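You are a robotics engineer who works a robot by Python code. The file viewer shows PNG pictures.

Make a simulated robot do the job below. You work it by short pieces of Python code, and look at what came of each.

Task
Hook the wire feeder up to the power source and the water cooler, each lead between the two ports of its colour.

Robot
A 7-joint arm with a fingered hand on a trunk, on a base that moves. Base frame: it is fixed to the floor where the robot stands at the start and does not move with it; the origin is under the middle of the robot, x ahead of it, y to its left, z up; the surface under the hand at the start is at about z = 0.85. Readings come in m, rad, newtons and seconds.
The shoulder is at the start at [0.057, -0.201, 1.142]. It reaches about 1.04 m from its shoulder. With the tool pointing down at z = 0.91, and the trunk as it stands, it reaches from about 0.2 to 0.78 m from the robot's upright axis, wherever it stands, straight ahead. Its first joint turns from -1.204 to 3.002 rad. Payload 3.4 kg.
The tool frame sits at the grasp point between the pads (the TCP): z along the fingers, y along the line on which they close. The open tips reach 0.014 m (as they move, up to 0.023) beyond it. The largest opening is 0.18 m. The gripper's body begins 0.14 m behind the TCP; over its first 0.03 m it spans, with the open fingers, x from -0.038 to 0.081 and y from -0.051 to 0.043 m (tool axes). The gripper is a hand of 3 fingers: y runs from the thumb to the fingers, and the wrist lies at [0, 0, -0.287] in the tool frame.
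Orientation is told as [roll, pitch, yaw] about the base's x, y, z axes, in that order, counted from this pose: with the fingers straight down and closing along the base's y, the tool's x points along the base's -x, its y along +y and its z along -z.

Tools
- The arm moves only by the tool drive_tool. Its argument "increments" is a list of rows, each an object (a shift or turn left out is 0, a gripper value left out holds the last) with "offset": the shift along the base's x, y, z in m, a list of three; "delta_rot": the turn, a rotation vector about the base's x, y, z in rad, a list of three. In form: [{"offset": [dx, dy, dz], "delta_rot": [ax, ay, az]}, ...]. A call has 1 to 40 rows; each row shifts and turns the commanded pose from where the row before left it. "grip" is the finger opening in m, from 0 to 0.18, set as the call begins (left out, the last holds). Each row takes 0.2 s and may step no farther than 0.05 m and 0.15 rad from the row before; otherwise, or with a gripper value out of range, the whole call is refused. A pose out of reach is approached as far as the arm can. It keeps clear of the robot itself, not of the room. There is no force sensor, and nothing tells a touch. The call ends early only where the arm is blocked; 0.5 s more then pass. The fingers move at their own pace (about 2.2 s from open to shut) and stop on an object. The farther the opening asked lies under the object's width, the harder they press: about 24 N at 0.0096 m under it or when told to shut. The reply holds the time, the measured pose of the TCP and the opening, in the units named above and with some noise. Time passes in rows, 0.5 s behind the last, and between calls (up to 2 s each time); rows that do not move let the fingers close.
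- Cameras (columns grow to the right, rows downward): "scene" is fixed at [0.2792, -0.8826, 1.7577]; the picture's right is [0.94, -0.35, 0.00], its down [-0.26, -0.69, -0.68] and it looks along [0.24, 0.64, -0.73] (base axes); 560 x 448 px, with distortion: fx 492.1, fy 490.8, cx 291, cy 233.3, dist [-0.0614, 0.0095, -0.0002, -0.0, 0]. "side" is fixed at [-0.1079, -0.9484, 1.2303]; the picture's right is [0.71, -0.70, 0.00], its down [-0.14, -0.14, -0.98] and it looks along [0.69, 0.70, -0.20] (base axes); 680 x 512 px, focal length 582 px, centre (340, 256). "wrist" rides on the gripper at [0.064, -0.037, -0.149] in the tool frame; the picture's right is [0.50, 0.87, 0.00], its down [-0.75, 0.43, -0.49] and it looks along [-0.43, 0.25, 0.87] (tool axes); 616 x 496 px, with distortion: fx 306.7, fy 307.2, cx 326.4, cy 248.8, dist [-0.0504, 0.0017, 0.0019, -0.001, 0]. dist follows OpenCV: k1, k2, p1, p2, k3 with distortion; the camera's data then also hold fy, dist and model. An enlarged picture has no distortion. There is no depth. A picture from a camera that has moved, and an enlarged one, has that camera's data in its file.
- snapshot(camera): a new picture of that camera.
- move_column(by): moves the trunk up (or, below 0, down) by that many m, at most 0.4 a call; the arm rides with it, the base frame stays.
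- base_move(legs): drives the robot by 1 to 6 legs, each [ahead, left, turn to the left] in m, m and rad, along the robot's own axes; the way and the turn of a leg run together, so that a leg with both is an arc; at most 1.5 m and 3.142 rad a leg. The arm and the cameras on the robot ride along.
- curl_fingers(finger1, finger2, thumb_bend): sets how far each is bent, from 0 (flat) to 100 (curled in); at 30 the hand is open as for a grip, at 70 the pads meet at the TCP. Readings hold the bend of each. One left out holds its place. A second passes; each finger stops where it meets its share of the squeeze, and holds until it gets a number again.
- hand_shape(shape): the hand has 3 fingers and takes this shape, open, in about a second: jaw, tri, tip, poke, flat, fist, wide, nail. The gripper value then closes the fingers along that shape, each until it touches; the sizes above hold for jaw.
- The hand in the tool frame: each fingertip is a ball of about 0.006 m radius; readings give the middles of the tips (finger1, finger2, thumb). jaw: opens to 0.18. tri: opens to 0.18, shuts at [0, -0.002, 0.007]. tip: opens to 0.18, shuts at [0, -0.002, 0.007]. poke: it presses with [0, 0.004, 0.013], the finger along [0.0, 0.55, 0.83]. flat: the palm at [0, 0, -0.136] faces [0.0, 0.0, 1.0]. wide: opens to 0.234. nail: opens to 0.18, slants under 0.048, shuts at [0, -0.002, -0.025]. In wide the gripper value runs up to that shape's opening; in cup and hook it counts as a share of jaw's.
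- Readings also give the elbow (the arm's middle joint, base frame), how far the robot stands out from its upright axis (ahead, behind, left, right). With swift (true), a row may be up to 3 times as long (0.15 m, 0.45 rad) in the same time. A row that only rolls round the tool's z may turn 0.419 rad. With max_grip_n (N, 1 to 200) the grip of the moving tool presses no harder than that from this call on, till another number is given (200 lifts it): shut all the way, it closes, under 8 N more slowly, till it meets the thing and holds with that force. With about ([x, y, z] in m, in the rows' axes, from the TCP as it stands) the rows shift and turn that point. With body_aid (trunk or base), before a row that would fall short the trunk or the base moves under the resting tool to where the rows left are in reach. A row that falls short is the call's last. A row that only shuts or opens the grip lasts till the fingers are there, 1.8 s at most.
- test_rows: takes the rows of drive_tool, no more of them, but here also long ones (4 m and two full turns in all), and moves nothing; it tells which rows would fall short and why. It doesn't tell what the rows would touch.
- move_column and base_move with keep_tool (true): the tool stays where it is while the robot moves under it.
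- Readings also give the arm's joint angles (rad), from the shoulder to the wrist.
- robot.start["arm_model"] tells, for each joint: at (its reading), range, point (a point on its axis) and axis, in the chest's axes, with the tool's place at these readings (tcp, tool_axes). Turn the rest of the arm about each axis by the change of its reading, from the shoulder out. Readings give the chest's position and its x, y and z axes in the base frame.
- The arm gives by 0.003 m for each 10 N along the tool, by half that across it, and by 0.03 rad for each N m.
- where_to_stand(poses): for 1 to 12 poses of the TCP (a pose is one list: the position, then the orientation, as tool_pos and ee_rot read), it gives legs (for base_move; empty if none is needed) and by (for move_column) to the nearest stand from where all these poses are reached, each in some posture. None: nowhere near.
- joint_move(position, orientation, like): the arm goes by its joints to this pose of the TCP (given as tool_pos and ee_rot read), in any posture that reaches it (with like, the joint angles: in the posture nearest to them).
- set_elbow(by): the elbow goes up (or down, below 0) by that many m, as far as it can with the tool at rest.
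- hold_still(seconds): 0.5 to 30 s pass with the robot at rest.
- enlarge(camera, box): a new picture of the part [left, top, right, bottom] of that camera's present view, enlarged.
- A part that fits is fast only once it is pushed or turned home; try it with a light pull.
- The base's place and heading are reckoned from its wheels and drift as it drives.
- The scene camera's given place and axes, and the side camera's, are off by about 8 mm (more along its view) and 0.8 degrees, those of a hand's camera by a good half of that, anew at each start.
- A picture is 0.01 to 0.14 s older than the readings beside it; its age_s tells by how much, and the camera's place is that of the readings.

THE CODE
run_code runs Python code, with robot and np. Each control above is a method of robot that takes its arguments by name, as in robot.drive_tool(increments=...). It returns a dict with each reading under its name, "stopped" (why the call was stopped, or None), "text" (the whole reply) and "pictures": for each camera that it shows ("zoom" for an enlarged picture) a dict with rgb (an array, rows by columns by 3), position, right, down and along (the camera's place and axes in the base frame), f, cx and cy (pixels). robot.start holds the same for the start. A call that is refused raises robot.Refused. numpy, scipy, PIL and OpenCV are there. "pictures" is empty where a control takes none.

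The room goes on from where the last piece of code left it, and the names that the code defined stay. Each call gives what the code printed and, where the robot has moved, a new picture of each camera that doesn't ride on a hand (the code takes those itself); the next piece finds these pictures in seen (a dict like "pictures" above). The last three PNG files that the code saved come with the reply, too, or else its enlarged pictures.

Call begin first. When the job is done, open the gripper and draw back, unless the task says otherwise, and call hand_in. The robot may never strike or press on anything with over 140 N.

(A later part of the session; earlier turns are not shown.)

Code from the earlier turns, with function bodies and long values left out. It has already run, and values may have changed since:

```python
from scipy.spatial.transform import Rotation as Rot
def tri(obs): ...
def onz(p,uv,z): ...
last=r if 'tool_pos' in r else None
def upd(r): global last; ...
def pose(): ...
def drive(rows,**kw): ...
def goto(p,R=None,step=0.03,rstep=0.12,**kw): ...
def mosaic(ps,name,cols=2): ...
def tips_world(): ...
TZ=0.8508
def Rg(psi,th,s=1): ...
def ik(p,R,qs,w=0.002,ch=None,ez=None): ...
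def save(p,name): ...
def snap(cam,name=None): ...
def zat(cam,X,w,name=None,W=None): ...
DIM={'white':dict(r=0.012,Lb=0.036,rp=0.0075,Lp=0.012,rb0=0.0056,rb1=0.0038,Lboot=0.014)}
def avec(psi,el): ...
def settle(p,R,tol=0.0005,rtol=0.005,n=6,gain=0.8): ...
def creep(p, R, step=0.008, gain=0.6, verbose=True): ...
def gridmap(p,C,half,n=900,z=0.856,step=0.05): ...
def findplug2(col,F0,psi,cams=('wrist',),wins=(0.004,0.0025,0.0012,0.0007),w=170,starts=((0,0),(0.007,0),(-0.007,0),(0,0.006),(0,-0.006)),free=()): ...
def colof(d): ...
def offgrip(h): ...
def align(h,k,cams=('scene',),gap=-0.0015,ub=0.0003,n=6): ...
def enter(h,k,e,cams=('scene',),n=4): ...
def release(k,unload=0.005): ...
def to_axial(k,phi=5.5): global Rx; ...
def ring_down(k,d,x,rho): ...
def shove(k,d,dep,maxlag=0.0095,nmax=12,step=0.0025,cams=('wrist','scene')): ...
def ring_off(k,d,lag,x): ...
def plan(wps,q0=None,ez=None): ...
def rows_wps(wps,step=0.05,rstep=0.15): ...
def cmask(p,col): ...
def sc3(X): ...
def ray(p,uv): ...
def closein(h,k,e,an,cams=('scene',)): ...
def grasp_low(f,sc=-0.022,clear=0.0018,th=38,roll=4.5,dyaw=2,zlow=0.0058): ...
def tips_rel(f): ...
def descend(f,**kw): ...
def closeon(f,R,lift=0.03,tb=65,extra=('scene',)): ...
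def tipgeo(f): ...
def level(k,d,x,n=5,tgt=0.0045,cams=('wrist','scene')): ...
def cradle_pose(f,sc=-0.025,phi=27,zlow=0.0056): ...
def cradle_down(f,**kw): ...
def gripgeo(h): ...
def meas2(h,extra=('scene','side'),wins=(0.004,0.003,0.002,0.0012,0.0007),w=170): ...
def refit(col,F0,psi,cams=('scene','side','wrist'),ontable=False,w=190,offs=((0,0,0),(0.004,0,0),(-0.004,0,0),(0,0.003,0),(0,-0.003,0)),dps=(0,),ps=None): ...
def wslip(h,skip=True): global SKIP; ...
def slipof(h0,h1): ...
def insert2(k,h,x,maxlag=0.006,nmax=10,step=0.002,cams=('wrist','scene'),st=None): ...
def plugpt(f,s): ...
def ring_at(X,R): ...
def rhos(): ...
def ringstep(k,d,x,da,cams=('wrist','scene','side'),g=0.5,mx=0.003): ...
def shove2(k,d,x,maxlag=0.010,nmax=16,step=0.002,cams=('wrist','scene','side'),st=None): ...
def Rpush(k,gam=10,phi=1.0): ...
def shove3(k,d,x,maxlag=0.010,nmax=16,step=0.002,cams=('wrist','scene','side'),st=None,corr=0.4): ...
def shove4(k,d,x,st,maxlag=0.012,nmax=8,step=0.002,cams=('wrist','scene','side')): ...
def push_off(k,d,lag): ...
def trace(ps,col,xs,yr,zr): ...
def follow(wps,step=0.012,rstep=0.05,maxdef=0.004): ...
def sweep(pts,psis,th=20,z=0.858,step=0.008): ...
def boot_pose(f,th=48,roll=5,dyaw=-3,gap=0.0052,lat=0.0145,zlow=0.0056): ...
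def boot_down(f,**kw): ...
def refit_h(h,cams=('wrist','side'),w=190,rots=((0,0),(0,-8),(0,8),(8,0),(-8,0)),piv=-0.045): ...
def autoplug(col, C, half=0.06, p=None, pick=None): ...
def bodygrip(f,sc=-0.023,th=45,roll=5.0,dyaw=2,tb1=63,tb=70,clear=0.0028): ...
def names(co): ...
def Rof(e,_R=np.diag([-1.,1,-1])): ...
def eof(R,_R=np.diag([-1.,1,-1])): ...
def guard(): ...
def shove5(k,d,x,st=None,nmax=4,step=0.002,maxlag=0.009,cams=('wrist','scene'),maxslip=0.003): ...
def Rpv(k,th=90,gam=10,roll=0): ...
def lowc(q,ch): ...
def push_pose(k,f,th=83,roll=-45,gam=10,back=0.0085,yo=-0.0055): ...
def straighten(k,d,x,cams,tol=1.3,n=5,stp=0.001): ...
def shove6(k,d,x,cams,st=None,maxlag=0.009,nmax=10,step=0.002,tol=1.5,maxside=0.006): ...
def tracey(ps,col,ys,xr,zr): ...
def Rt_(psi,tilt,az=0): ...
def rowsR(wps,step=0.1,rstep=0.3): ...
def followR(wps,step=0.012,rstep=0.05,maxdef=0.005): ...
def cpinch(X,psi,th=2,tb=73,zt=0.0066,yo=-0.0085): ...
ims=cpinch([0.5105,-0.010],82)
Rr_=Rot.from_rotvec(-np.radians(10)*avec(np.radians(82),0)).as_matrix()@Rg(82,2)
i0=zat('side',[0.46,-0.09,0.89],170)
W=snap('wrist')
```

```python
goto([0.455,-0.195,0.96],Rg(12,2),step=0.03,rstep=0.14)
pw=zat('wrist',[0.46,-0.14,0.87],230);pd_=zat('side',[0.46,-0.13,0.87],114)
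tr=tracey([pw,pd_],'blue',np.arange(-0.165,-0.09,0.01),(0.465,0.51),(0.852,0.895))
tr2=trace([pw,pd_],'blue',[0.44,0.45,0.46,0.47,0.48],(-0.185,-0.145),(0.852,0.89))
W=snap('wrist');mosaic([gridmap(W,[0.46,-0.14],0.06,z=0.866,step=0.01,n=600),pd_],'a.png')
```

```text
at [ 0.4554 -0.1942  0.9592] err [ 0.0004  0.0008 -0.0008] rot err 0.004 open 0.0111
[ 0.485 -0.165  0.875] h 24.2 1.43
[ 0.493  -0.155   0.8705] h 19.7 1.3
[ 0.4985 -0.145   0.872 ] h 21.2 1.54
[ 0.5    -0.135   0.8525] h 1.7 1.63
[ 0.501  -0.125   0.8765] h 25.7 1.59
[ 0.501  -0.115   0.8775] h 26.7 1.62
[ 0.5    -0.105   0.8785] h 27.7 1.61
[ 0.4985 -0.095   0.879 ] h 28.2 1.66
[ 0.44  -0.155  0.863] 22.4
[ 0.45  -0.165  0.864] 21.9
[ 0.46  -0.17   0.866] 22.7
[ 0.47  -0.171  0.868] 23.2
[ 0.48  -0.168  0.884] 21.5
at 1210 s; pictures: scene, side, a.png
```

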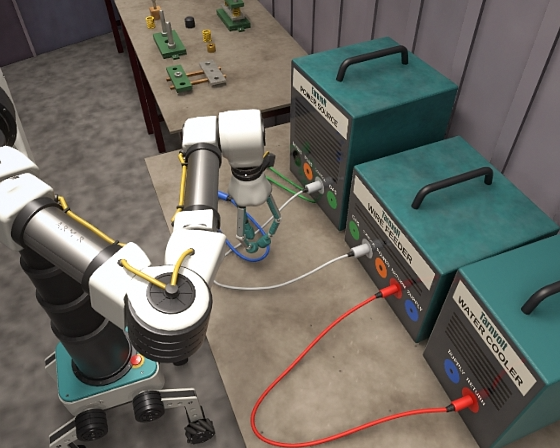

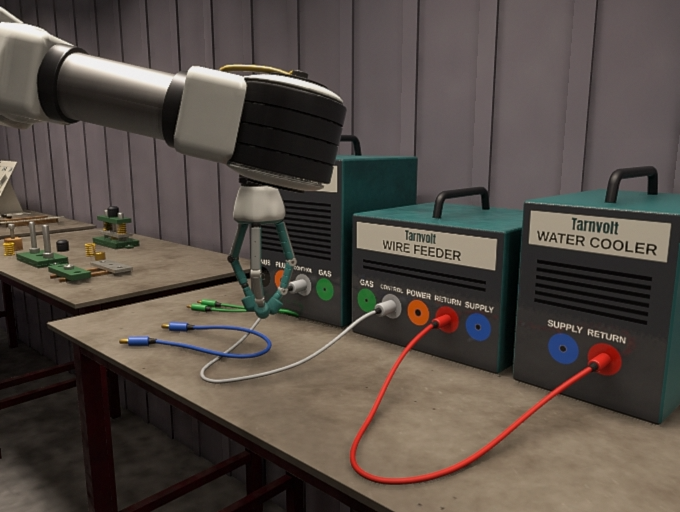

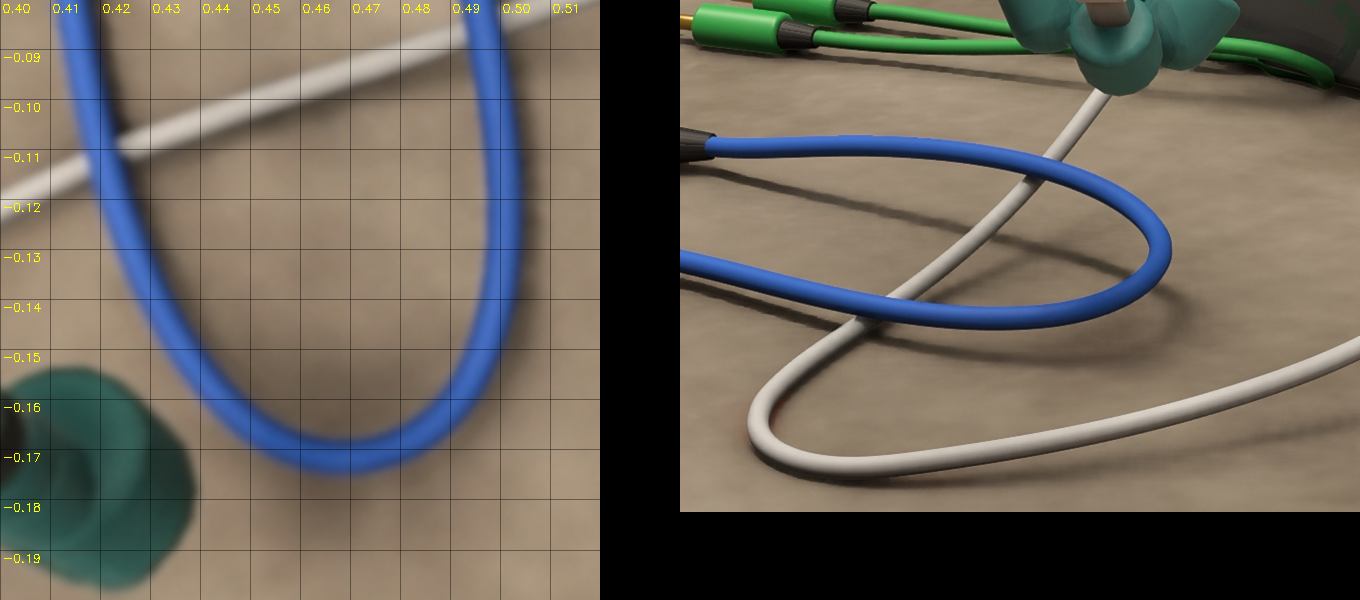

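```python
upd(robot.curl_fingers(finger1=65,finger2=65,thumb_bend=61))
Cc=np.array([0.480,-0.168,TZ+0.0078]);Re=Rg(22,2);pe=Cc-Re@np.array([0,-0.005,0.0075])
goto(pe+[0,0,0.035],Re,step=0.02)
creep(pe,Re,step=0.01,verbose=False);settle(pe,Re,tol=0.0008,n=2,gain=0.6);print((tips_world()-[0,0,TZ]).round(4).tolist())
i0=zat('wrist',Cc,220)
upd(robot.curl_fingers(finger1=70,finger2=70))
upd(robot.curl_fingers(thumb_bend=73));print(last['fingertips'],last['bend'],(tips_world()-[0,0,TZ]).round(4).tolist())
mosaic([i0,zat('wrist',Cc,220),zat('side',Cc,114)],'a.png')
```

```text
at [ 0.483  -0.1742  0.9023] err [ 0.0014 -0.0015  0.0012] rot err 0.009 open 0.0237
settled 1 err mm [ 0.8 -0.3 -1.1] rot [-0.003 -0.005 -0.001]
[[0.4988, -0.1752, 0.0087], [0.4702, -0.1865, 0.0087], [0.4699, -0.148, 0.01]]
[[0.0066, 0.0046, 0.0082], [-0.006, 0.0057, 0.008], [-0.0005, -0.0052, 0.0069]] [69.0, 69.0, 71.0] [[0.4888, -0.174, 0.0084], [0.4775, -0.1797, 0.0082], [0.4785, -0.1676, 0.0095]]
at 1218 s; pictures: scene, side, a.png
```

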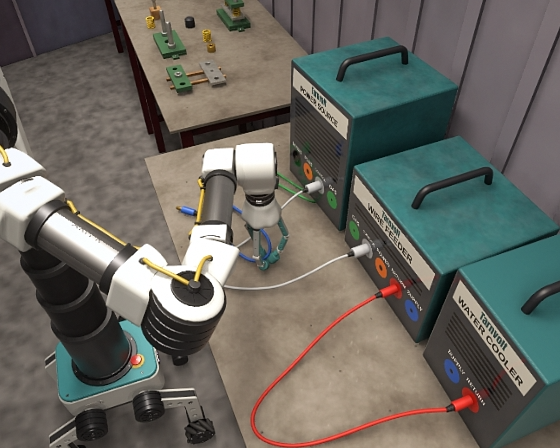

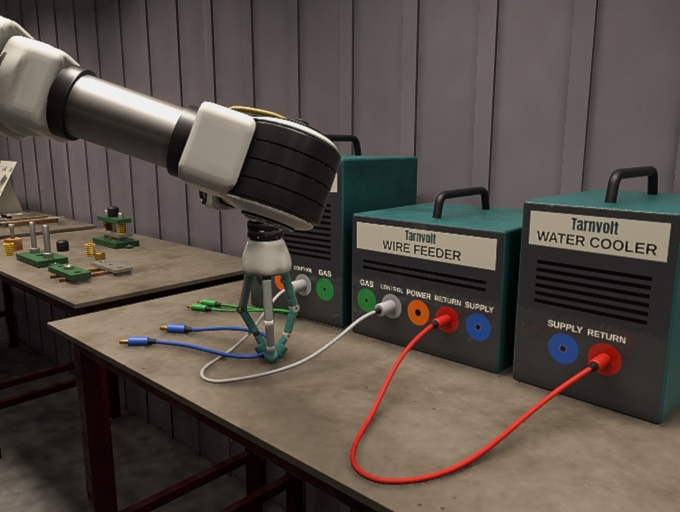

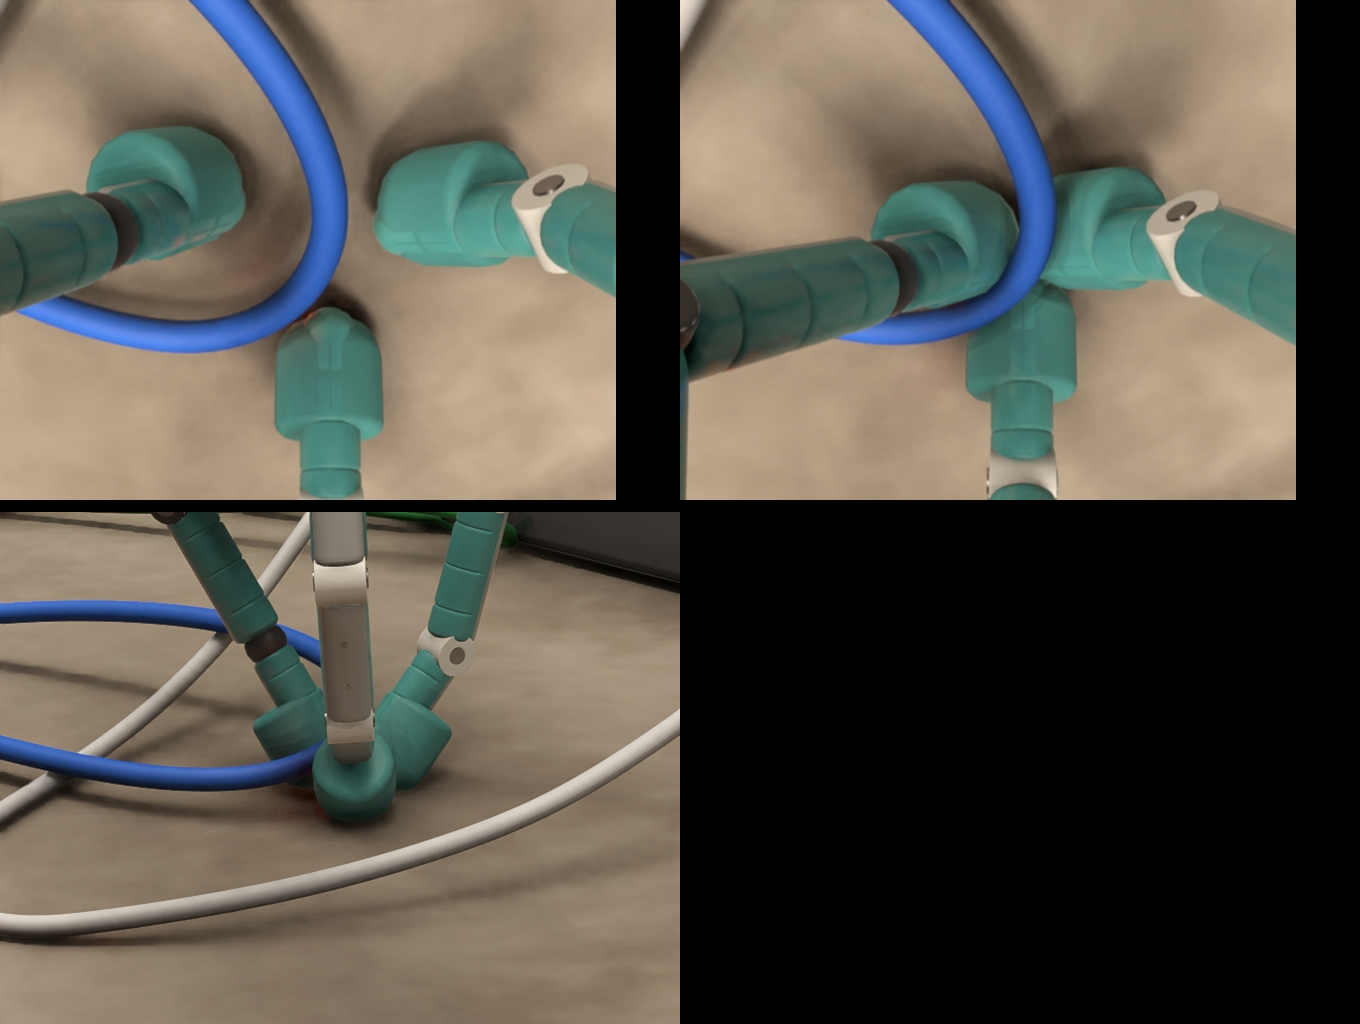

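```python
wpsB=[([0.475,-0.155,0.95],Rt_(20,4,20)),([0.465,-0.11,1.03],Rt_(16,8,20)),([0.455,-0.04,1.09],Rt_(14,14,20)),([0.45,0.015,1.16],Rt_(14,22,20)),([0.46,0.0,1.25],Rt_(14,30,15)),
      ([0.49,-0.2,1.25],Rt_(-5,30,0)),([0.51,-0.40,1.25],Rt_(-35,28,-15)),([0.54,-0.52,1.25],Rt_(-62,25,-25)),([0.63,-0.525,1.23],Rt_(-68,22,-25)),
      ([0.635,-0.525,1.155],Rt_(-68,20,-25)),([0.56,-0.525,1.115],Rt_(-68,16,-25)),([0.47,-0.525,1.05],Rt_(-68,12,-25)),([0.40,-0.525,0.96],Rt_(-68,8,-25)),([0.365,-0.525,0.875],Rt_(-68,3,-25))]
t_=robot.test_rows(increments=rowsR(wpsB,0.15,0.45));print(t_['text'])
q_=np.array(last['joint angles'])
for p_,R_ in wpsB:
    q_,e_,pts=ik(np.array(p_),R_,q_);print(p_,q_.round(2),'%.3f'%e_,pts[3].round(2))
ok=followR(wpsB[:5]);print(last['fingertips'])
```

```text
would fall short: row 10, 11, 12, 14, 15, 16 (row 10: joint 1, 3, 7 at its end (1 is at the shoulder); short by 0.058 m and 0.244 rad; another posture of the arm reaches the last pose; with body_aid the robot looks for a place from which the rows are in reach)
fingertips at the last pose, as now bent (base frame): [[0.363, -0.533, 0.867], [0.357, -0.522, 0.866], [0.37, -0.524, 0.868]]
[0.475, -0.155, 0.95] [ 1.22  0.88 -1.41  2.23  1.26 -1.57  2.54] 0.000 [ 0.27 -0.48  1.23]
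[0.465, -0.11, 1.03] [ 1.33  0.82 -1.33  2.33  1.36 -1.67  2.76] 0.000 [ 0.3  -0.46  1.25]
[0.455, -0.04, 1.09] [ 1.38  0.65 -1.24  2.38  1.37 -1.77  2.98] 0.000 [ 0.34 -0.41  1.26]
[0.45, 0.015, 1.16] [ 1.28  0.45 -1.    2.38  1.28 -1.99  2.98] 0.020 [ 0.37 -0.35  1.23]
[0.46, 0.0, 1.25] [ 1.48  0.49 -0.95  2.38  1.39 -1.99  2.98] 0.024 [ 0.37 -0.36  1.3 ]
[0.49, -0.2, 1.25] [ 1.39  0.92 -0.79  2.45  1.44 -1.99  2.98] 0.005 [ 0.27 -0.5   1.29]
[0.51, -0.4, 1.25] [ 1.09  1.19 -0.47  2.26  1.35 -1.99  2.98] 0.000 [ 0.17 -0.56  1.27]
[0.54, -0.52, 1.25] [ 1.01  1.18 -0.36  1.91  1.19 -1.99  2.98] 0.023 [ 0.17 -0.56  1.26]
[0.63, -0.525, 1.23] [ 1.22  0.94 -0.55  1.56  0.98 -1.99  2.98] 0.009 [ 0.26 -0.51  1.26]
[0.635, -0.525, 1.155] [ 1.02  0.89 -0.43  1.59  0.89 -1.96  2.98] 0.000 [ 0.25 -0.49  1.21]
[0.56, -0.525, 1.115] [ 0.73  0.98 -0.21  1.79  0.98 -1.99  2.98] 0.018 [ 0.19 -0.52  1.17]
[0.47, -0.525, 1.05] [ 0.25  0.99  0.17  2.02  1.02 -1.99  2.98] 0.023 [ 0.1  -0.53  1.12]
[0.4, -0.525, 0.96] [-0.05  0.87  0.32  2.14  0.93 -1.99  2.98] 0.003 [ 0.04 -0.5   1.07]
[0.365, -0.525, 0.875] [-0.18  0.8   0.3   2.07  0.86 -1.89  2.92] 0.000 [ 0.   -0.49  1.05]
at [ 0.4757 -0.1541  0.95  ] err [0.0007 0.0009 0.    ] rot err 0.003 open 0.0
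   finger give 1.8 [ 1.23  0.88 -1.41  2.24  1.26 -1.58  2.56] {'elbow': 0.28, 'wrist': 0.318, 'fore': 0.329}
at [ 0.4625 -0.1113  1.0279] err [-0.0025 -0.0013 -0.0021] rot err 0.007 open 0.0
   finger give 1.8 [ 1.31  0.83 -1.32  2.35  1.35 -1.68  2.78] {'elbow': 0.302, 'wrist': 0.393, 'fore': 0.399}
at [ 0.4584 -0.0408  1.0901] err [ 0.0034 -0.0008  0.0001] rot err 0.006 open 0.0
   finger give 1.8 [ 1.42  0.66 -1.27  2.39  1.38 -1.75  2.99] {'elbow': 0.328, 'wrist': 0.452, 'fore': 0.451}
at [ 0.4538 -0.0119  1.1268] err [ 0.0038 -0.0269 -0.0332] rot err 0.068 open 0.0
   finger give 1.8 [ 1.24  0.49 -1.01  2.41  1.31 -2.01  3.02] {'elbow': 0.267, 'wrist': 0.48, 'fore': 0.475}
[[0.0063, 0.0062, 0.0089], [-0.0056, 0.0071, 0.0079], [0.0, -0.0034, 0.0054]]
at 1226 s; pictures: scene, side
```

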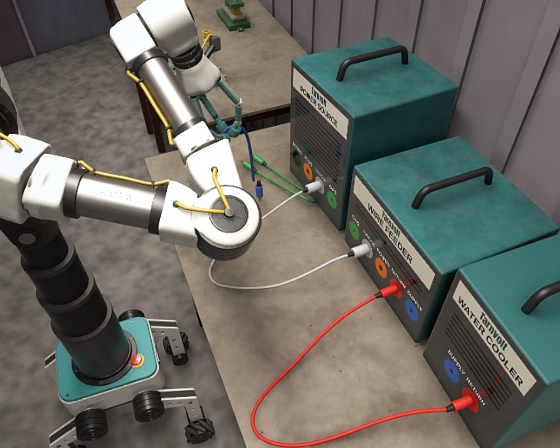

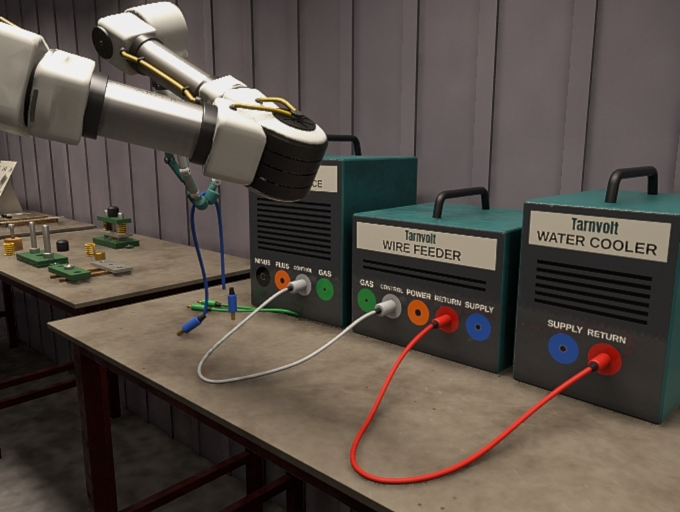

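```python
wpsB=[([0.46,-0.01,1.18],Rt_(45,28,15)),([0.47,-0.02,1.26],Rt_(70,34,15)),
      ([0.49,-0.2,1.26],Rt_(85,34,0)),([0.51,-0.40,1.26],Rt_(90,32,-10)),([0.55,-0.52,1.26],Rt_(90,30,-15)),([0.64,-0.525,1.22],Rt_(90,28,-10)),
      ([0.645,-0.525,1.15],Rt_(90,28,-10)),([0.57,-0.525,1.11],Rt_(90,28,-10)),([0.48,-0.525,1.05],Rt_(90,28,-10)),([0.41,-0.525,0.96],Rt_(90,28,-10)),([0.375,-0.525,0.885],Rt_(90,28,-10))]
t_=robot.test_rows(increments=rowsR(wpsB,0.15,0.45));print(t_['text'])
if 'every row' in t_['text']: ok=followR(wpsB[:2]);print(last['fingertips'])
```

```text
every row is in reach
fingertips at the last pose, as now bent (base frame): [[0.384, -0.52, 0.88], [0.385, -0.531, 0.881], [0.375, -0.526, 0.878]]
at [ 0.4595 -0.0103  1.1802] err [-0.0005 -0.0003  0.0002] rot err 0.004 open 0.0
   finger give 0.8 [ 1.64  0.61 -1.27  2.48  1.36 -1.75  2.6 ] {'elbow': 0.389, 'wrist': 0.513, 'fore': 0.497}
at [ 0.4722 -0.0203  1.2592] err [ 0.0022 -0.0003 -0.0008] rot err 0.004 open 0.0
   finger give 1.1 [ 1.76  0.63 -1.17  2.45  1.46 -1.77  2.13] {'elbow': 0.433, 'wrist': 0.578, 'fore': 0.556}
[[0.0071, 0.0051, 0.0079], [-0.0059, 0.0072, 0.0086], [0.0, -0.0034, 0.0054]]
at 1233 s; pictures: scene, side
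```

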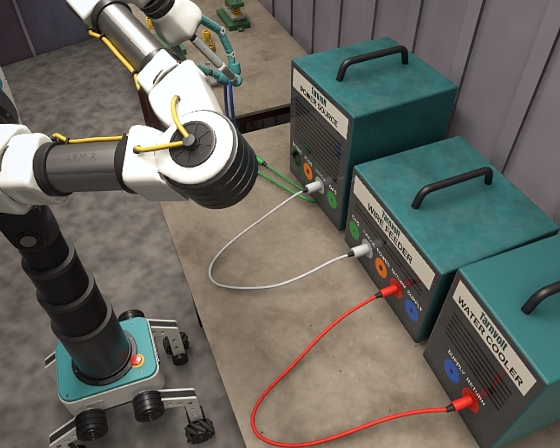

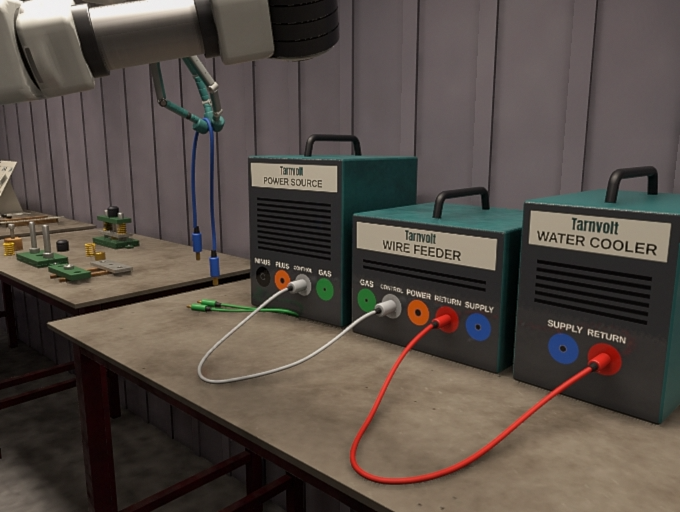

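```python
ok=followR(wpsB[2:5]);upd(robot.hold_still(seconds=1.5))
S=snap('scene');T=snap('side')
mosaic([S,T],'a.png')
```

```text
at [ 0.4898 -0.1995  1.2597] err [-0.0002  0.0005 -0.0003] rot err 0.007 open 0.0
   finger give 0.0 [ 1.71  1.04 -1.12  2.52  1.47 -1.79  1.49] {'elbow': 0.407, 'wrist': 0.578, 'fore': 0.556}
at [ 0.5073 -0.3995  1.2592] err [-0.0027  0.0005 -0.0008] rot err 0.007 open 0.0
   finger give 0.0 [ 1.38  1.39 -0.81  2.32  1.43 -1.73  0.85] {'elbow': 0.373, 'wrist': 0.586, 'fore': 0.571}
at [ 0.5504 -0.5218  1.2615] err [ 0.0004 -0.0018  0.0015] rot err 0.004 open 0.0
   finger give 0.0 [ 1.34  1.4  -0.81  2.    1.35 -1.7   0.5 ] {'elbow': 0.368, 'wrist': 0.59, 'fore': 0.582}
at 1248 s; pictures: scene, side, a.png
```

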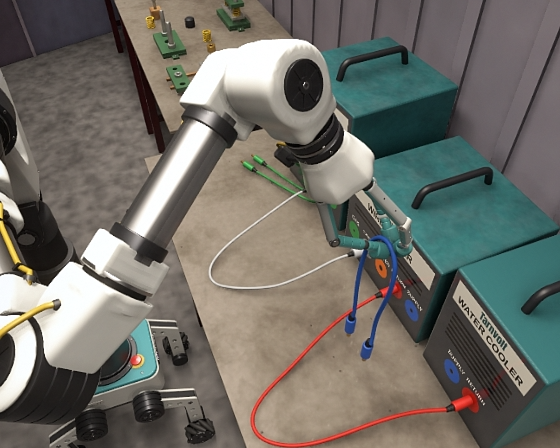

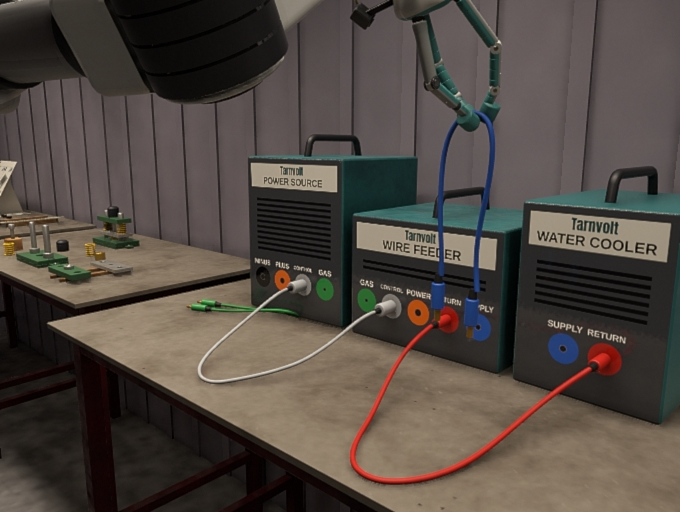

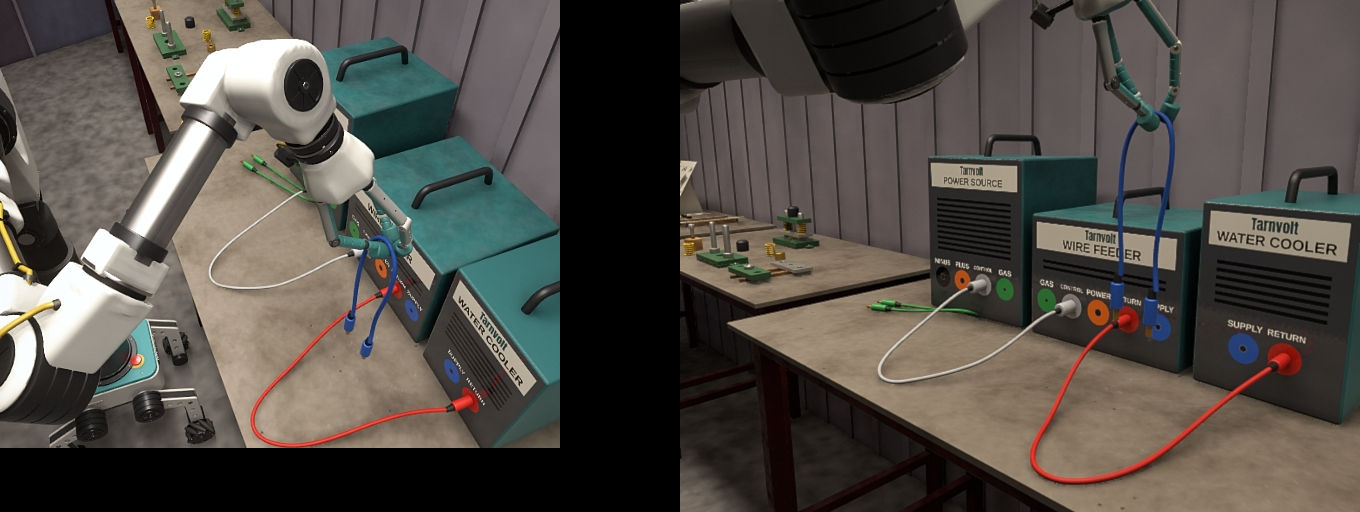

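```python
print(tri([(S,(349,334)),(T,(437,323))]),tri([(S,(364,360)),(T,(470,339))]))
Rl=Rt_(90,28,-10)
wpsL=[([0.645,-0.525,1.20],Rl)]
ok=followR(wpsL);upd(robot.hold_still(seconds=1.5))
wpsL=[([0.645,-0.525,1.165],Rl),([0.60,-0.525,1.147],Rl),([0.555,-0.525,1.122],Rl),([0.51,-0.525,1.09],Rl),([0.439,-0.525,1.052],Rl)]
ok=followR(wpsL,step=0.01)
```

```text
(array([ 0.5406, -0.4826,  0.9753]), [0.0002, 0.0002]) (array([ 0.5472, -0.5339,  0.9625]), [0.0001, 0.0001])
at [ 0.6453 -0.5233  1.1992] err [ 0.0003  0.0017 -0.0008] rot err 0.010 open 0.0
   finger give 0.0 [ 1.27  1.19 -0.85  1.72  1.22 -1.61  0.4 ] {'elbow': 0.344, 'wrist': 0.536, 'fore': 0.534}
at [ 0.646  -0.5245  1.1638] err [ 0.001   0.0005 -0.0012] rot err 0.005 open 0.0
   finger give 0.0 [ 1.19  1.21 -0.84  1.74  1.2  -1.55  0.41] {'elbow': 0.328, 'wrist': 0.5, 'fore': 0.498}
at [ 0.6014 -0.5253  1.1489] err [ 0.0014 -0.0003  0.0019] rot err 0.008 open 0.0
   finger give 0.0 [ 1.09  1.36 -0.82  1.9   1.26 -1.46  0.48] {'elbow': 0.338, 'wrist': 0.483, 'fore': 0.48}
at [ 0.5556 -0.5265  1.1207] err [ 0.0006 -0.0015 -0.0013] rot err 0.006 open 0.0
   finger give 0.0 [ 0.99  1.53 -0.85  2.05  1.29 -1.32  0.53] {'elbow': 0.362, 'wrist': 0.454, 'fore': 0.449}
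at [ 0.5085 -0.5265  1.0902] err [-0.0015 -0.0015  0.0002] rot err 0.003 open 0.0
   finger give 0.0 [ 0.91  1.7  -0.93  2.19  1.28 -1.14  0.6 ] {'elbow': 0.396, 'wrist': 0.424, 'fore': 0.417}
at [ 0.439  -0.5213  1.0529] err [0.     0.0037 0.0009] rot err 0.008 open 0.0
   finger give 1.2 [ 0.92  1.9  -1.14  2.35  1.2  -0.92  0.66] {'elbow': 0.438, 'wrist': 0.387, 'fore': 0.379}
at 1263 s; pictures: scene, side
```

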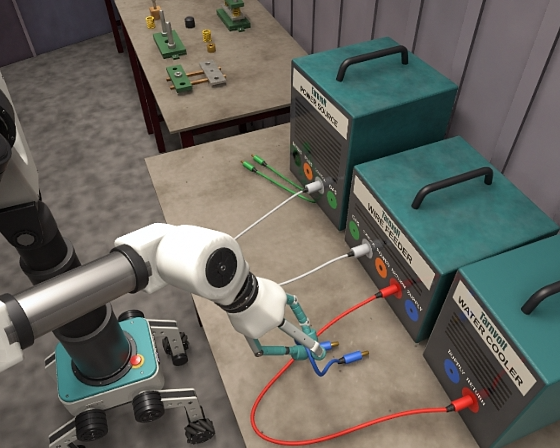

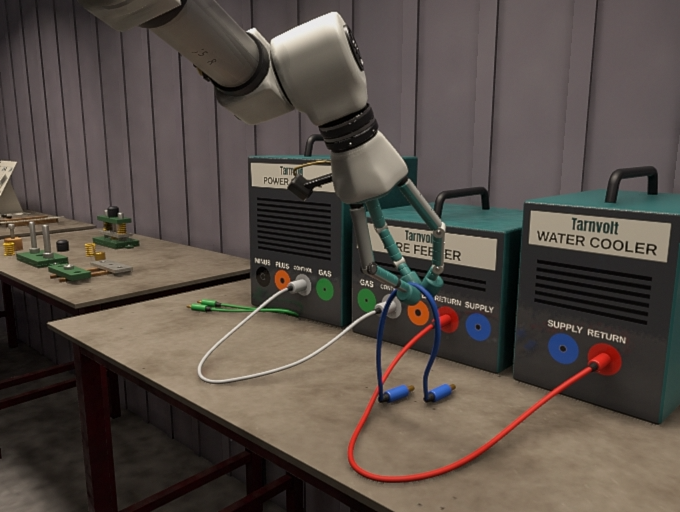

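```python
DIM['blue']=dict(DIM['red']);DIM['blue']['id']=3
S=snap('scene');T=snap('side')
X1=onz(T,(397,393),TZ+0.009);X2=onz(T,(440,393),TZ+0.009);print(X1,X2,onz(S,(352,356),TZ+0.009))
mosaic([gridmap(S,[0.5,-0.52],0.2,n=700),zat('side',(X1+X2)/2,170)],'a.png')
```

```text
[ 0.5172 -0.4313  0.8598] [ 0.5628 -0.4764  0.8598] [ 0.5633 -0.4724  0.8598]
at 1263 s; pictures: a.png
```

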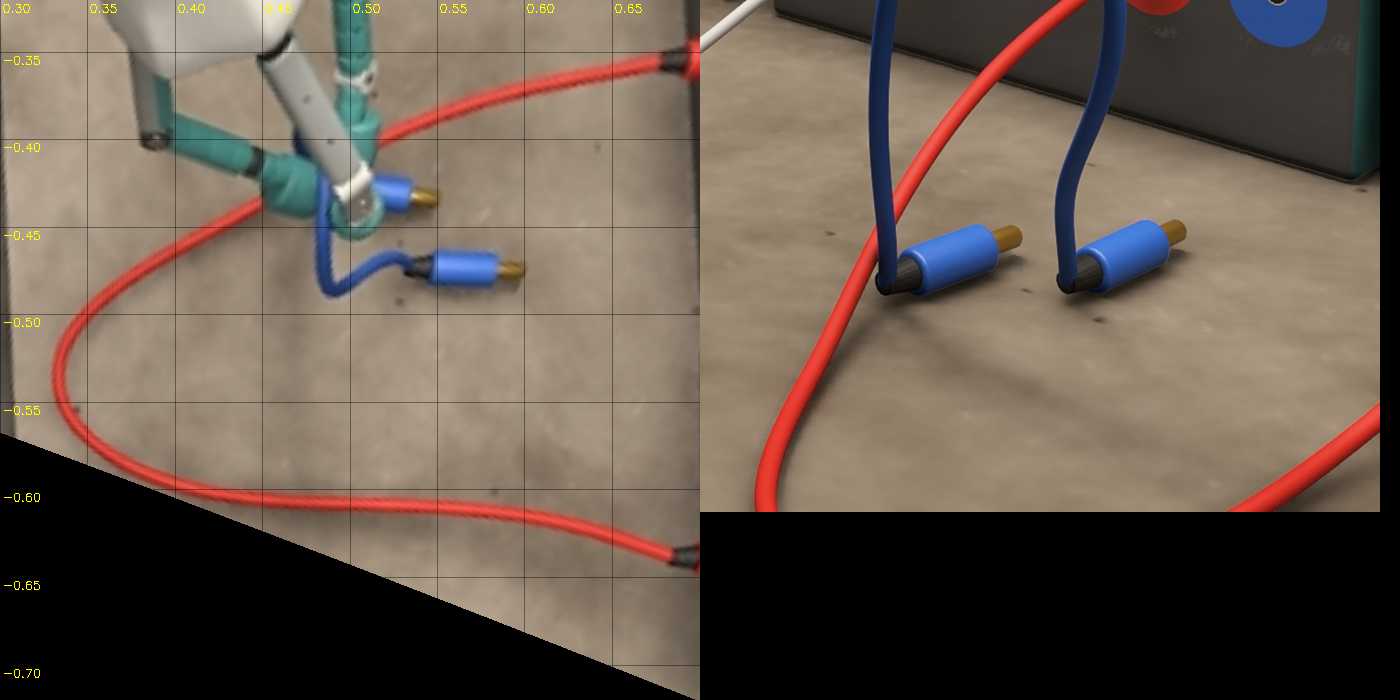

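```python
ok=followR([([0.49,-0.51,1.10],Rl),([0.53,-0.51,1.19],Rl),([0.635,-0.54,1.19],Rl)],step=0.01);upd(robot.hold_still(seconds=2))
ok=followR([([0.635,-0.54,1.152],Rl),([0.61,-0.54,1.135],Rl),([0.595,-0.54,1.11],Rl),([0.575,-0.54,1.09],Rl)],step=0.006)
S=snap('scene');save(gridmap(S,[0.5,-0.52],0.2,n=700),'a.png')
```

```text
at [ 0.4921 -0.5122  1.0989] err [ 0.0021 -0.0022 -0.0011] rot err 0.003 open 0.0
   finger give 0.0 [ 0.95  1.74 -0.95  2.26  1.29 -1.16  0.64] {'elbow': 0.405, 'wrist': 0.433, 'fore': 0.426}
at [ 0.5284 -0.5086  1.1898] err [-0.0016  0.0014 -0.0002] rot err 0.003 open 0.0
   finger give 0.0 [ 1.07  1.54 -0.74  2.12  1.39 -1.5   0.56] {'elbow': 0.372, 'wrist': 0.524, 'fore': 0.519}
at [ 0.6363 -0.5432  1.1905] err [ 0.0013 -0.0032  0.0005] rot err 0.010 open 0.0
   finger give 0.0 [ 1.18  1.21 -0.75  1.72  1.2  -1.62  0.36] {'elbow': 0.329, 'wrist': 0.527, 'fore': 0.526}
at [ 0.6342 -0.5394  1.1504] err [-0.0008  0.0006 -0.0016] rot err 0.008 open 0.0
   finger give 0.0 [ 1.09  1.24 -0.76  1.76  1.2  -1.52  0.38] {'elbow': 0.321, 'wrist': 0.488, 'fore': 0.486}
at [ 0.6099 -0.5376  1.1353] err [-0.0001  0.0024  0.0003] rot err 0.010 open 0.0
   finger give 0.0 [ 1.01  1.33 -0.75  1.85  1.24 -1.46  0.43] {'elbow': 0.327, 'wrist': 0.471, 'fore': 0.469}
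at [ 0.5929 -0.54    1.1085] err [-0.0021  0.     -0.0015] rot err 0.004 open 0.0
   finger give 0.0 [ 0.93  1.4  -0.76  1.91  1.24 -1.36  0.46] {'elbow': 0.334, 'wrist': 0.444, 'fore': 0.441}
at [ 0.5781 -0.5409  1.0918] err [ 0.0031 -0.0009  0.0018] rot err 0.003 open 0.0
   finger give 0.0 [ 0.87  1.46 -0.78  1.96  1.24 -1.29  0.5 ] {'elbow': 0.344, 'wrist': 0.428, 'fore': 0.424}
at 1279 s; pictures: scene, side, a.png
```

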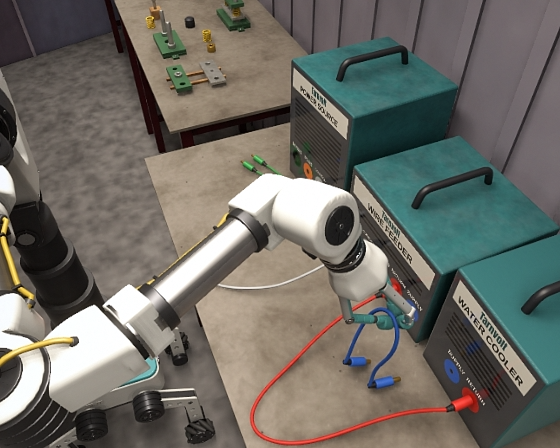

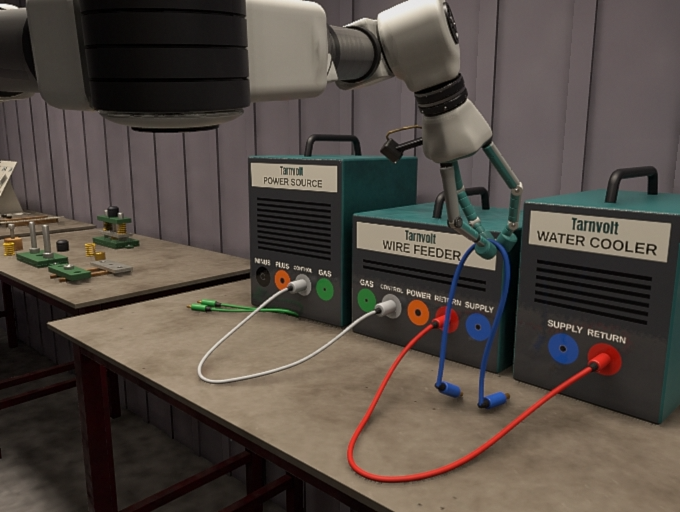

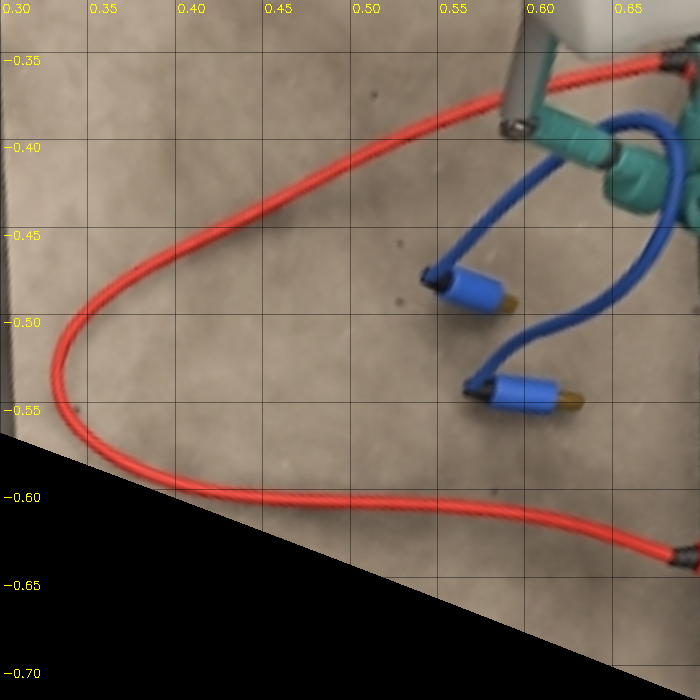

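```python
ok=followR([([0.525,-0.54,1.083],Rl),([0.475,-0.54,1.068],Rl),([0.44,-0.54,1.05],Rl),([0.405,-0.54,1.024],Rl)],step=0.007)
S=snap('scene');save(gridmap(S,[0.5,-0.52],0.2,n=700),'a.png')
```

```text
at [ 0.5243 -0.5405  1.0836] err [-0.0007 -0.0005  0.0006] rot err 0.003 open 0.0
   finger give 0.0 [ 0.81  1.66 -0.82  2.11  1.29 -1.15  0.56] {'elbow': 0.387, 'wrist': 0.419, 'fore': 0.413}
at [ 0.4737 -0.5395  1.0692] err [-0.0013  0.0005  0.0012] rot err 0.003 open 0.0
   finger give 0.0 [ 0.84  1.83 -0.98  2.24  1.28 -0.98  0.59] {'elbow': 0.429, 'wrist': 0.405, 'fore': 0.398}
at [ 0.4397 -0.5401  1.0496] err [-0.0003 -0.0001 -0.0004] rot err 0.003 open 0.0
   finger give 0.0 [ 0.82  1.92 -1.08  2.31  1.22 -0.86  0.63] {'elbow': 0.451, 'wrist': 0.384, 'fore': 0.377}
at [ 0.4034 -0.5389  1.0237] err [-0.0016  0.0011 -0.0003] rot err 0.004 open 0.0
   finger give 0.0 [ 0.81  2.   -1.22  2.37  1.11 -0.74  0.69] {'elbow': 0.469, 'wrist': 0.359, 'fore': 0.35}
at 1287 s; pictures: scene, side, a.png
```

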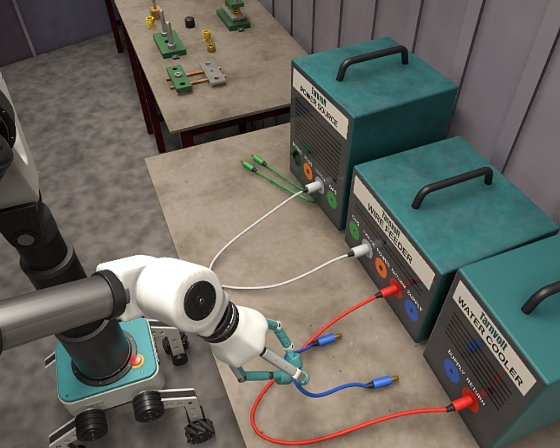

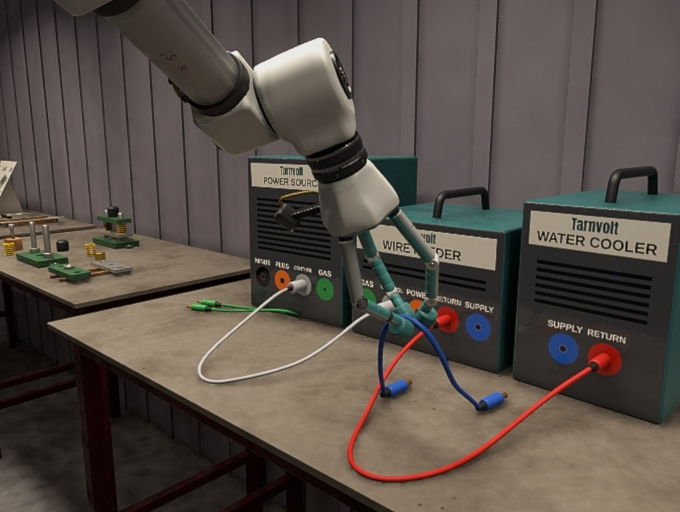

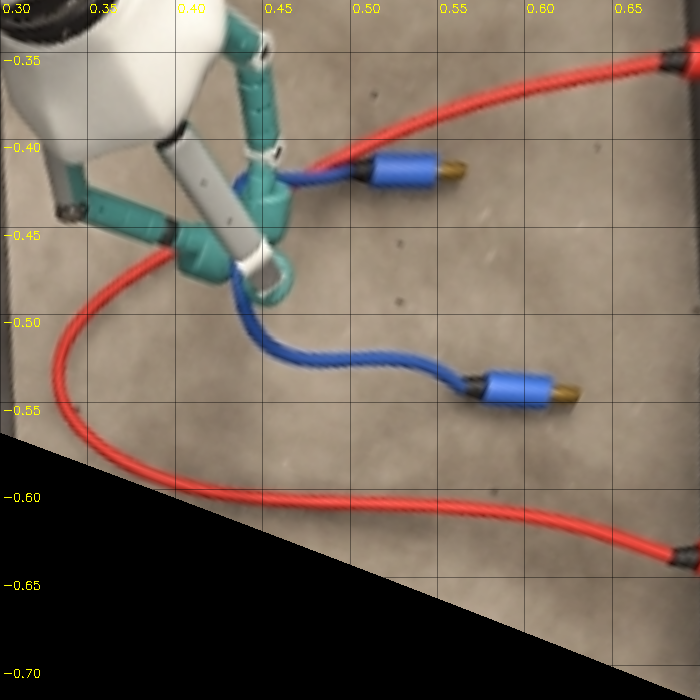

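```python
ok=followR([([0.365,-0.545,0.972],Rl),([0.342,-0.548,0.92],Rt_(90,24,-10)),([0.336,-0.548,0.885],Rt_(90,20,-10))],step=0.007)
i0=snap('wrist')
upd(robot.curl_fingers(finger1=62,finger2=62,thumb_bend=62))
i1=snap('wrist')
mosaic([i0,i1,zat('side',pose()[0],170)],'a.png')
```

```text
at [ 0.3678 -0.5467  0.9708] err [ 0.0028 -0.0017 -0.0012] rot err 0.006 open 0.0
   finger give 0.0 [ 0.82  2.03 -1.46  2.37  0.84 -0.6   0.81] {'elbow': 0.468, 'wrist': 0.306, 'fore': 0.294}
at [ 0.3398 -0.5464  0.9196] err [-0.0022  0.0016 -0.0004] rot err 0.004 open 0.0
   finger give 0.0 [ 0.79  1.98 -1.56  2.33  0.77 -0.56  0.84] {'elbow': 0.456, 'wrist': 0.264, 'fore': 0.256}
at [ 0.3367 -0.5487  0.8873] err [ 0.0007 -0.0007  0.0023] rot err 0.005 open 0.0
   finger give 1.7 [ 0.78  1.91 -1.57  2.27  0.81 -0.6   0.81] {'elbow': 0.437, 'wrist': 0.237, 'fore': 0.233}
at 1295 s; pictures: scene, side, a.png
```

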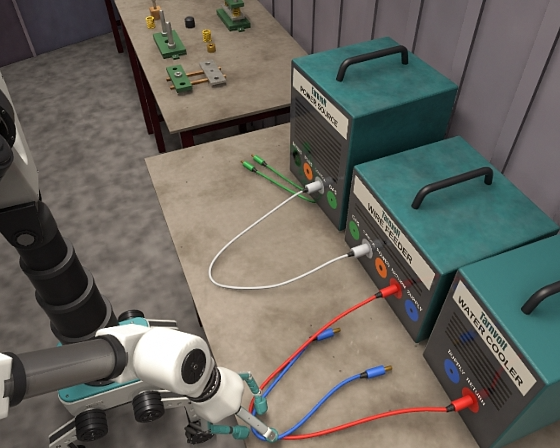

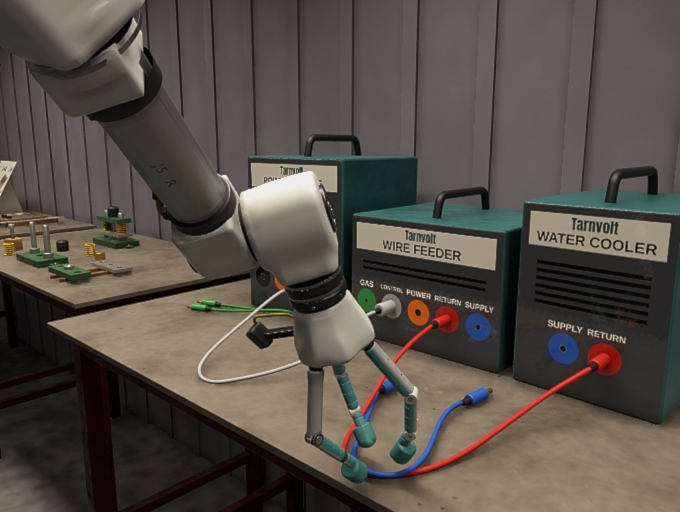

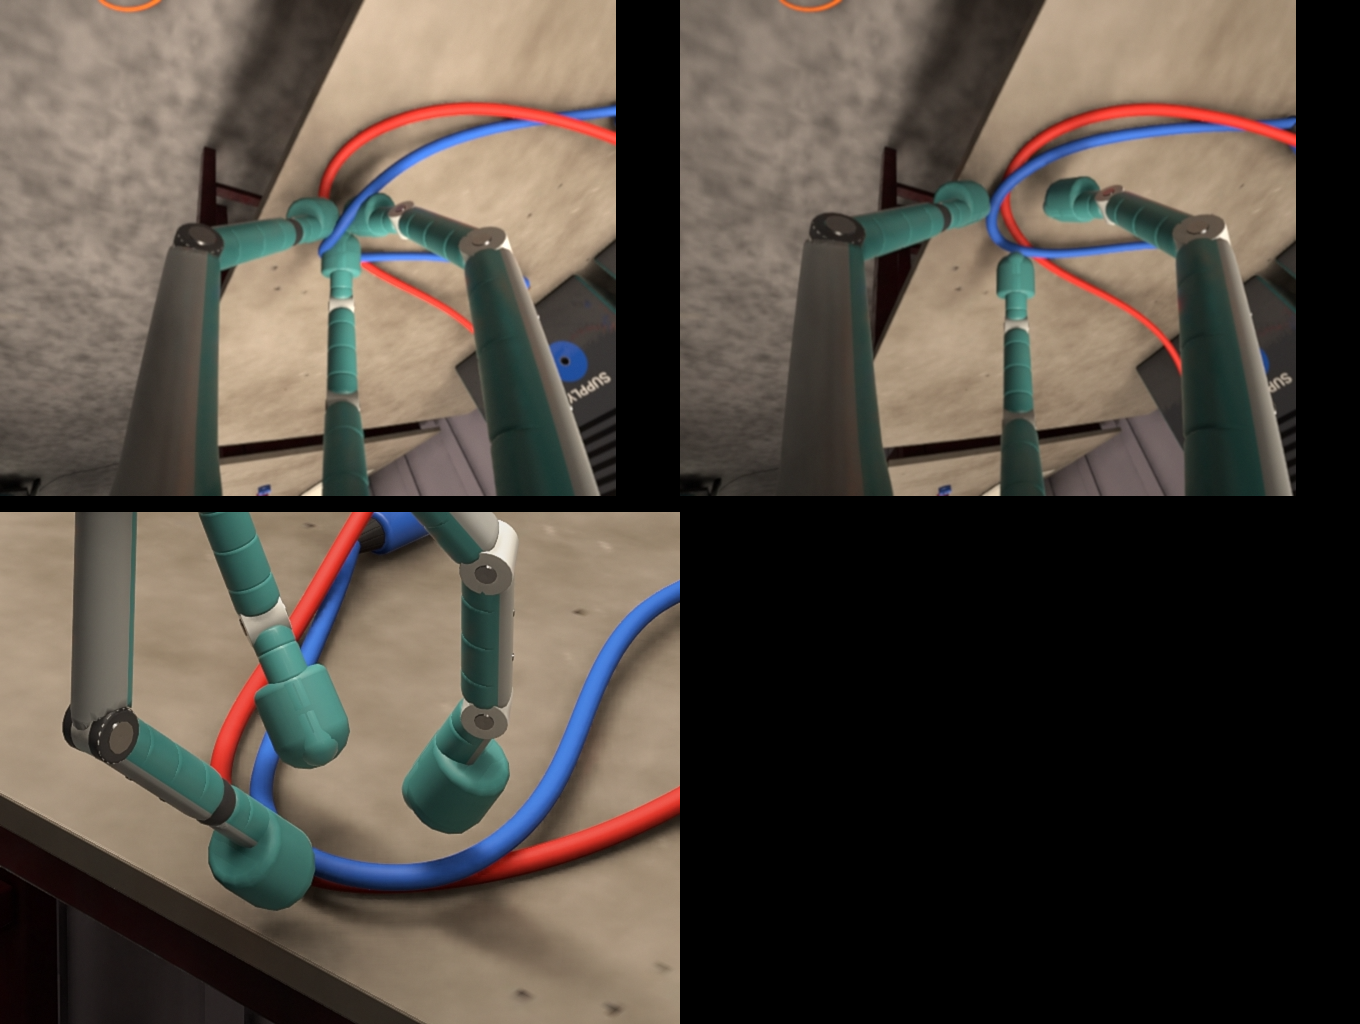

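```python
drive([{'offset':[0,0,0.015]}]*6)
upd(robot.curl_fingers(finger1=70,finger2=70,thumb_bend=57.5))
goto([0.50,-0.54,1.0],Rg(5,30),step=0.03,rstep=0.14);print(last['joint angles'],last['elbow'])
upd(robot.move_column(by=-0.08,keep_tool=True));print(last['chest position'],last['joint angles'],last['elbow'])
upd(robot.set_elbow(by=1.10-last['elbow'][2]));print(last['joint angles'],last['elbow'])
S=snap('scene');out=autoplug('blue',[0.59,-0.53,0],half=0.05,p=S)
c=out[0][0];ps_=(out[0][1]+90)%180-90
goto([c[0]-0.012,c[1]-0.012,0.915],Rg(ps_+3,30),step=0.025)
f,o=findplug2('blue',c+0.0182*avec(np.radians(ps_),0),ps_,cams=('wrist','side','scene'),free=('r','Lb','rp','Lp','rb0','rb1','Lboot'))
mosaic(o,'a.png')
```

```text
at [ 0.4988 -0.541   1.0013] err [-0.0012 -0.001   0.0013] rot err 0.005 open 0.024
[0.883, 1.749, -1.168, 2.101, 1.314, -0.775, 1.979] [0.0016, -0.5857, 1.3492]
[0.0148, -0.0075, 1.2356] [1.007, 1.812, -1.04, 2.14, 1.484, -0.948, 1.906] [-0.0109, -0.5803, 1.2875]
[1.646, 1.777, -1.487, 2.147, 1.468, -1.157, 1.878] [-0.0105, -0.5841, 1.2122]
blob [ 0.5915 -0.5196  0.8596] axis 178 area 787 [20. 38.]
at [ 0.5795 -0.5313  0.9129] err [ 0.      0.0003 -0.0021] rot err 0.005 open 0.024
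F [ 0.6089 -0.5215  0.8597] psi -4.4 el 0.1 n [220, 182, 36] med 0.05 {'r': 0.0089, 'Lb': 0.037, 'rp': 0.0042, 'Lp': 0.0179, 'rb0': 0.0061, 'rb1': 0.0045, 'Lboot': 0.0129, 'id': 3.0}
at 1307 s; pictures: scene, side, a.png
```

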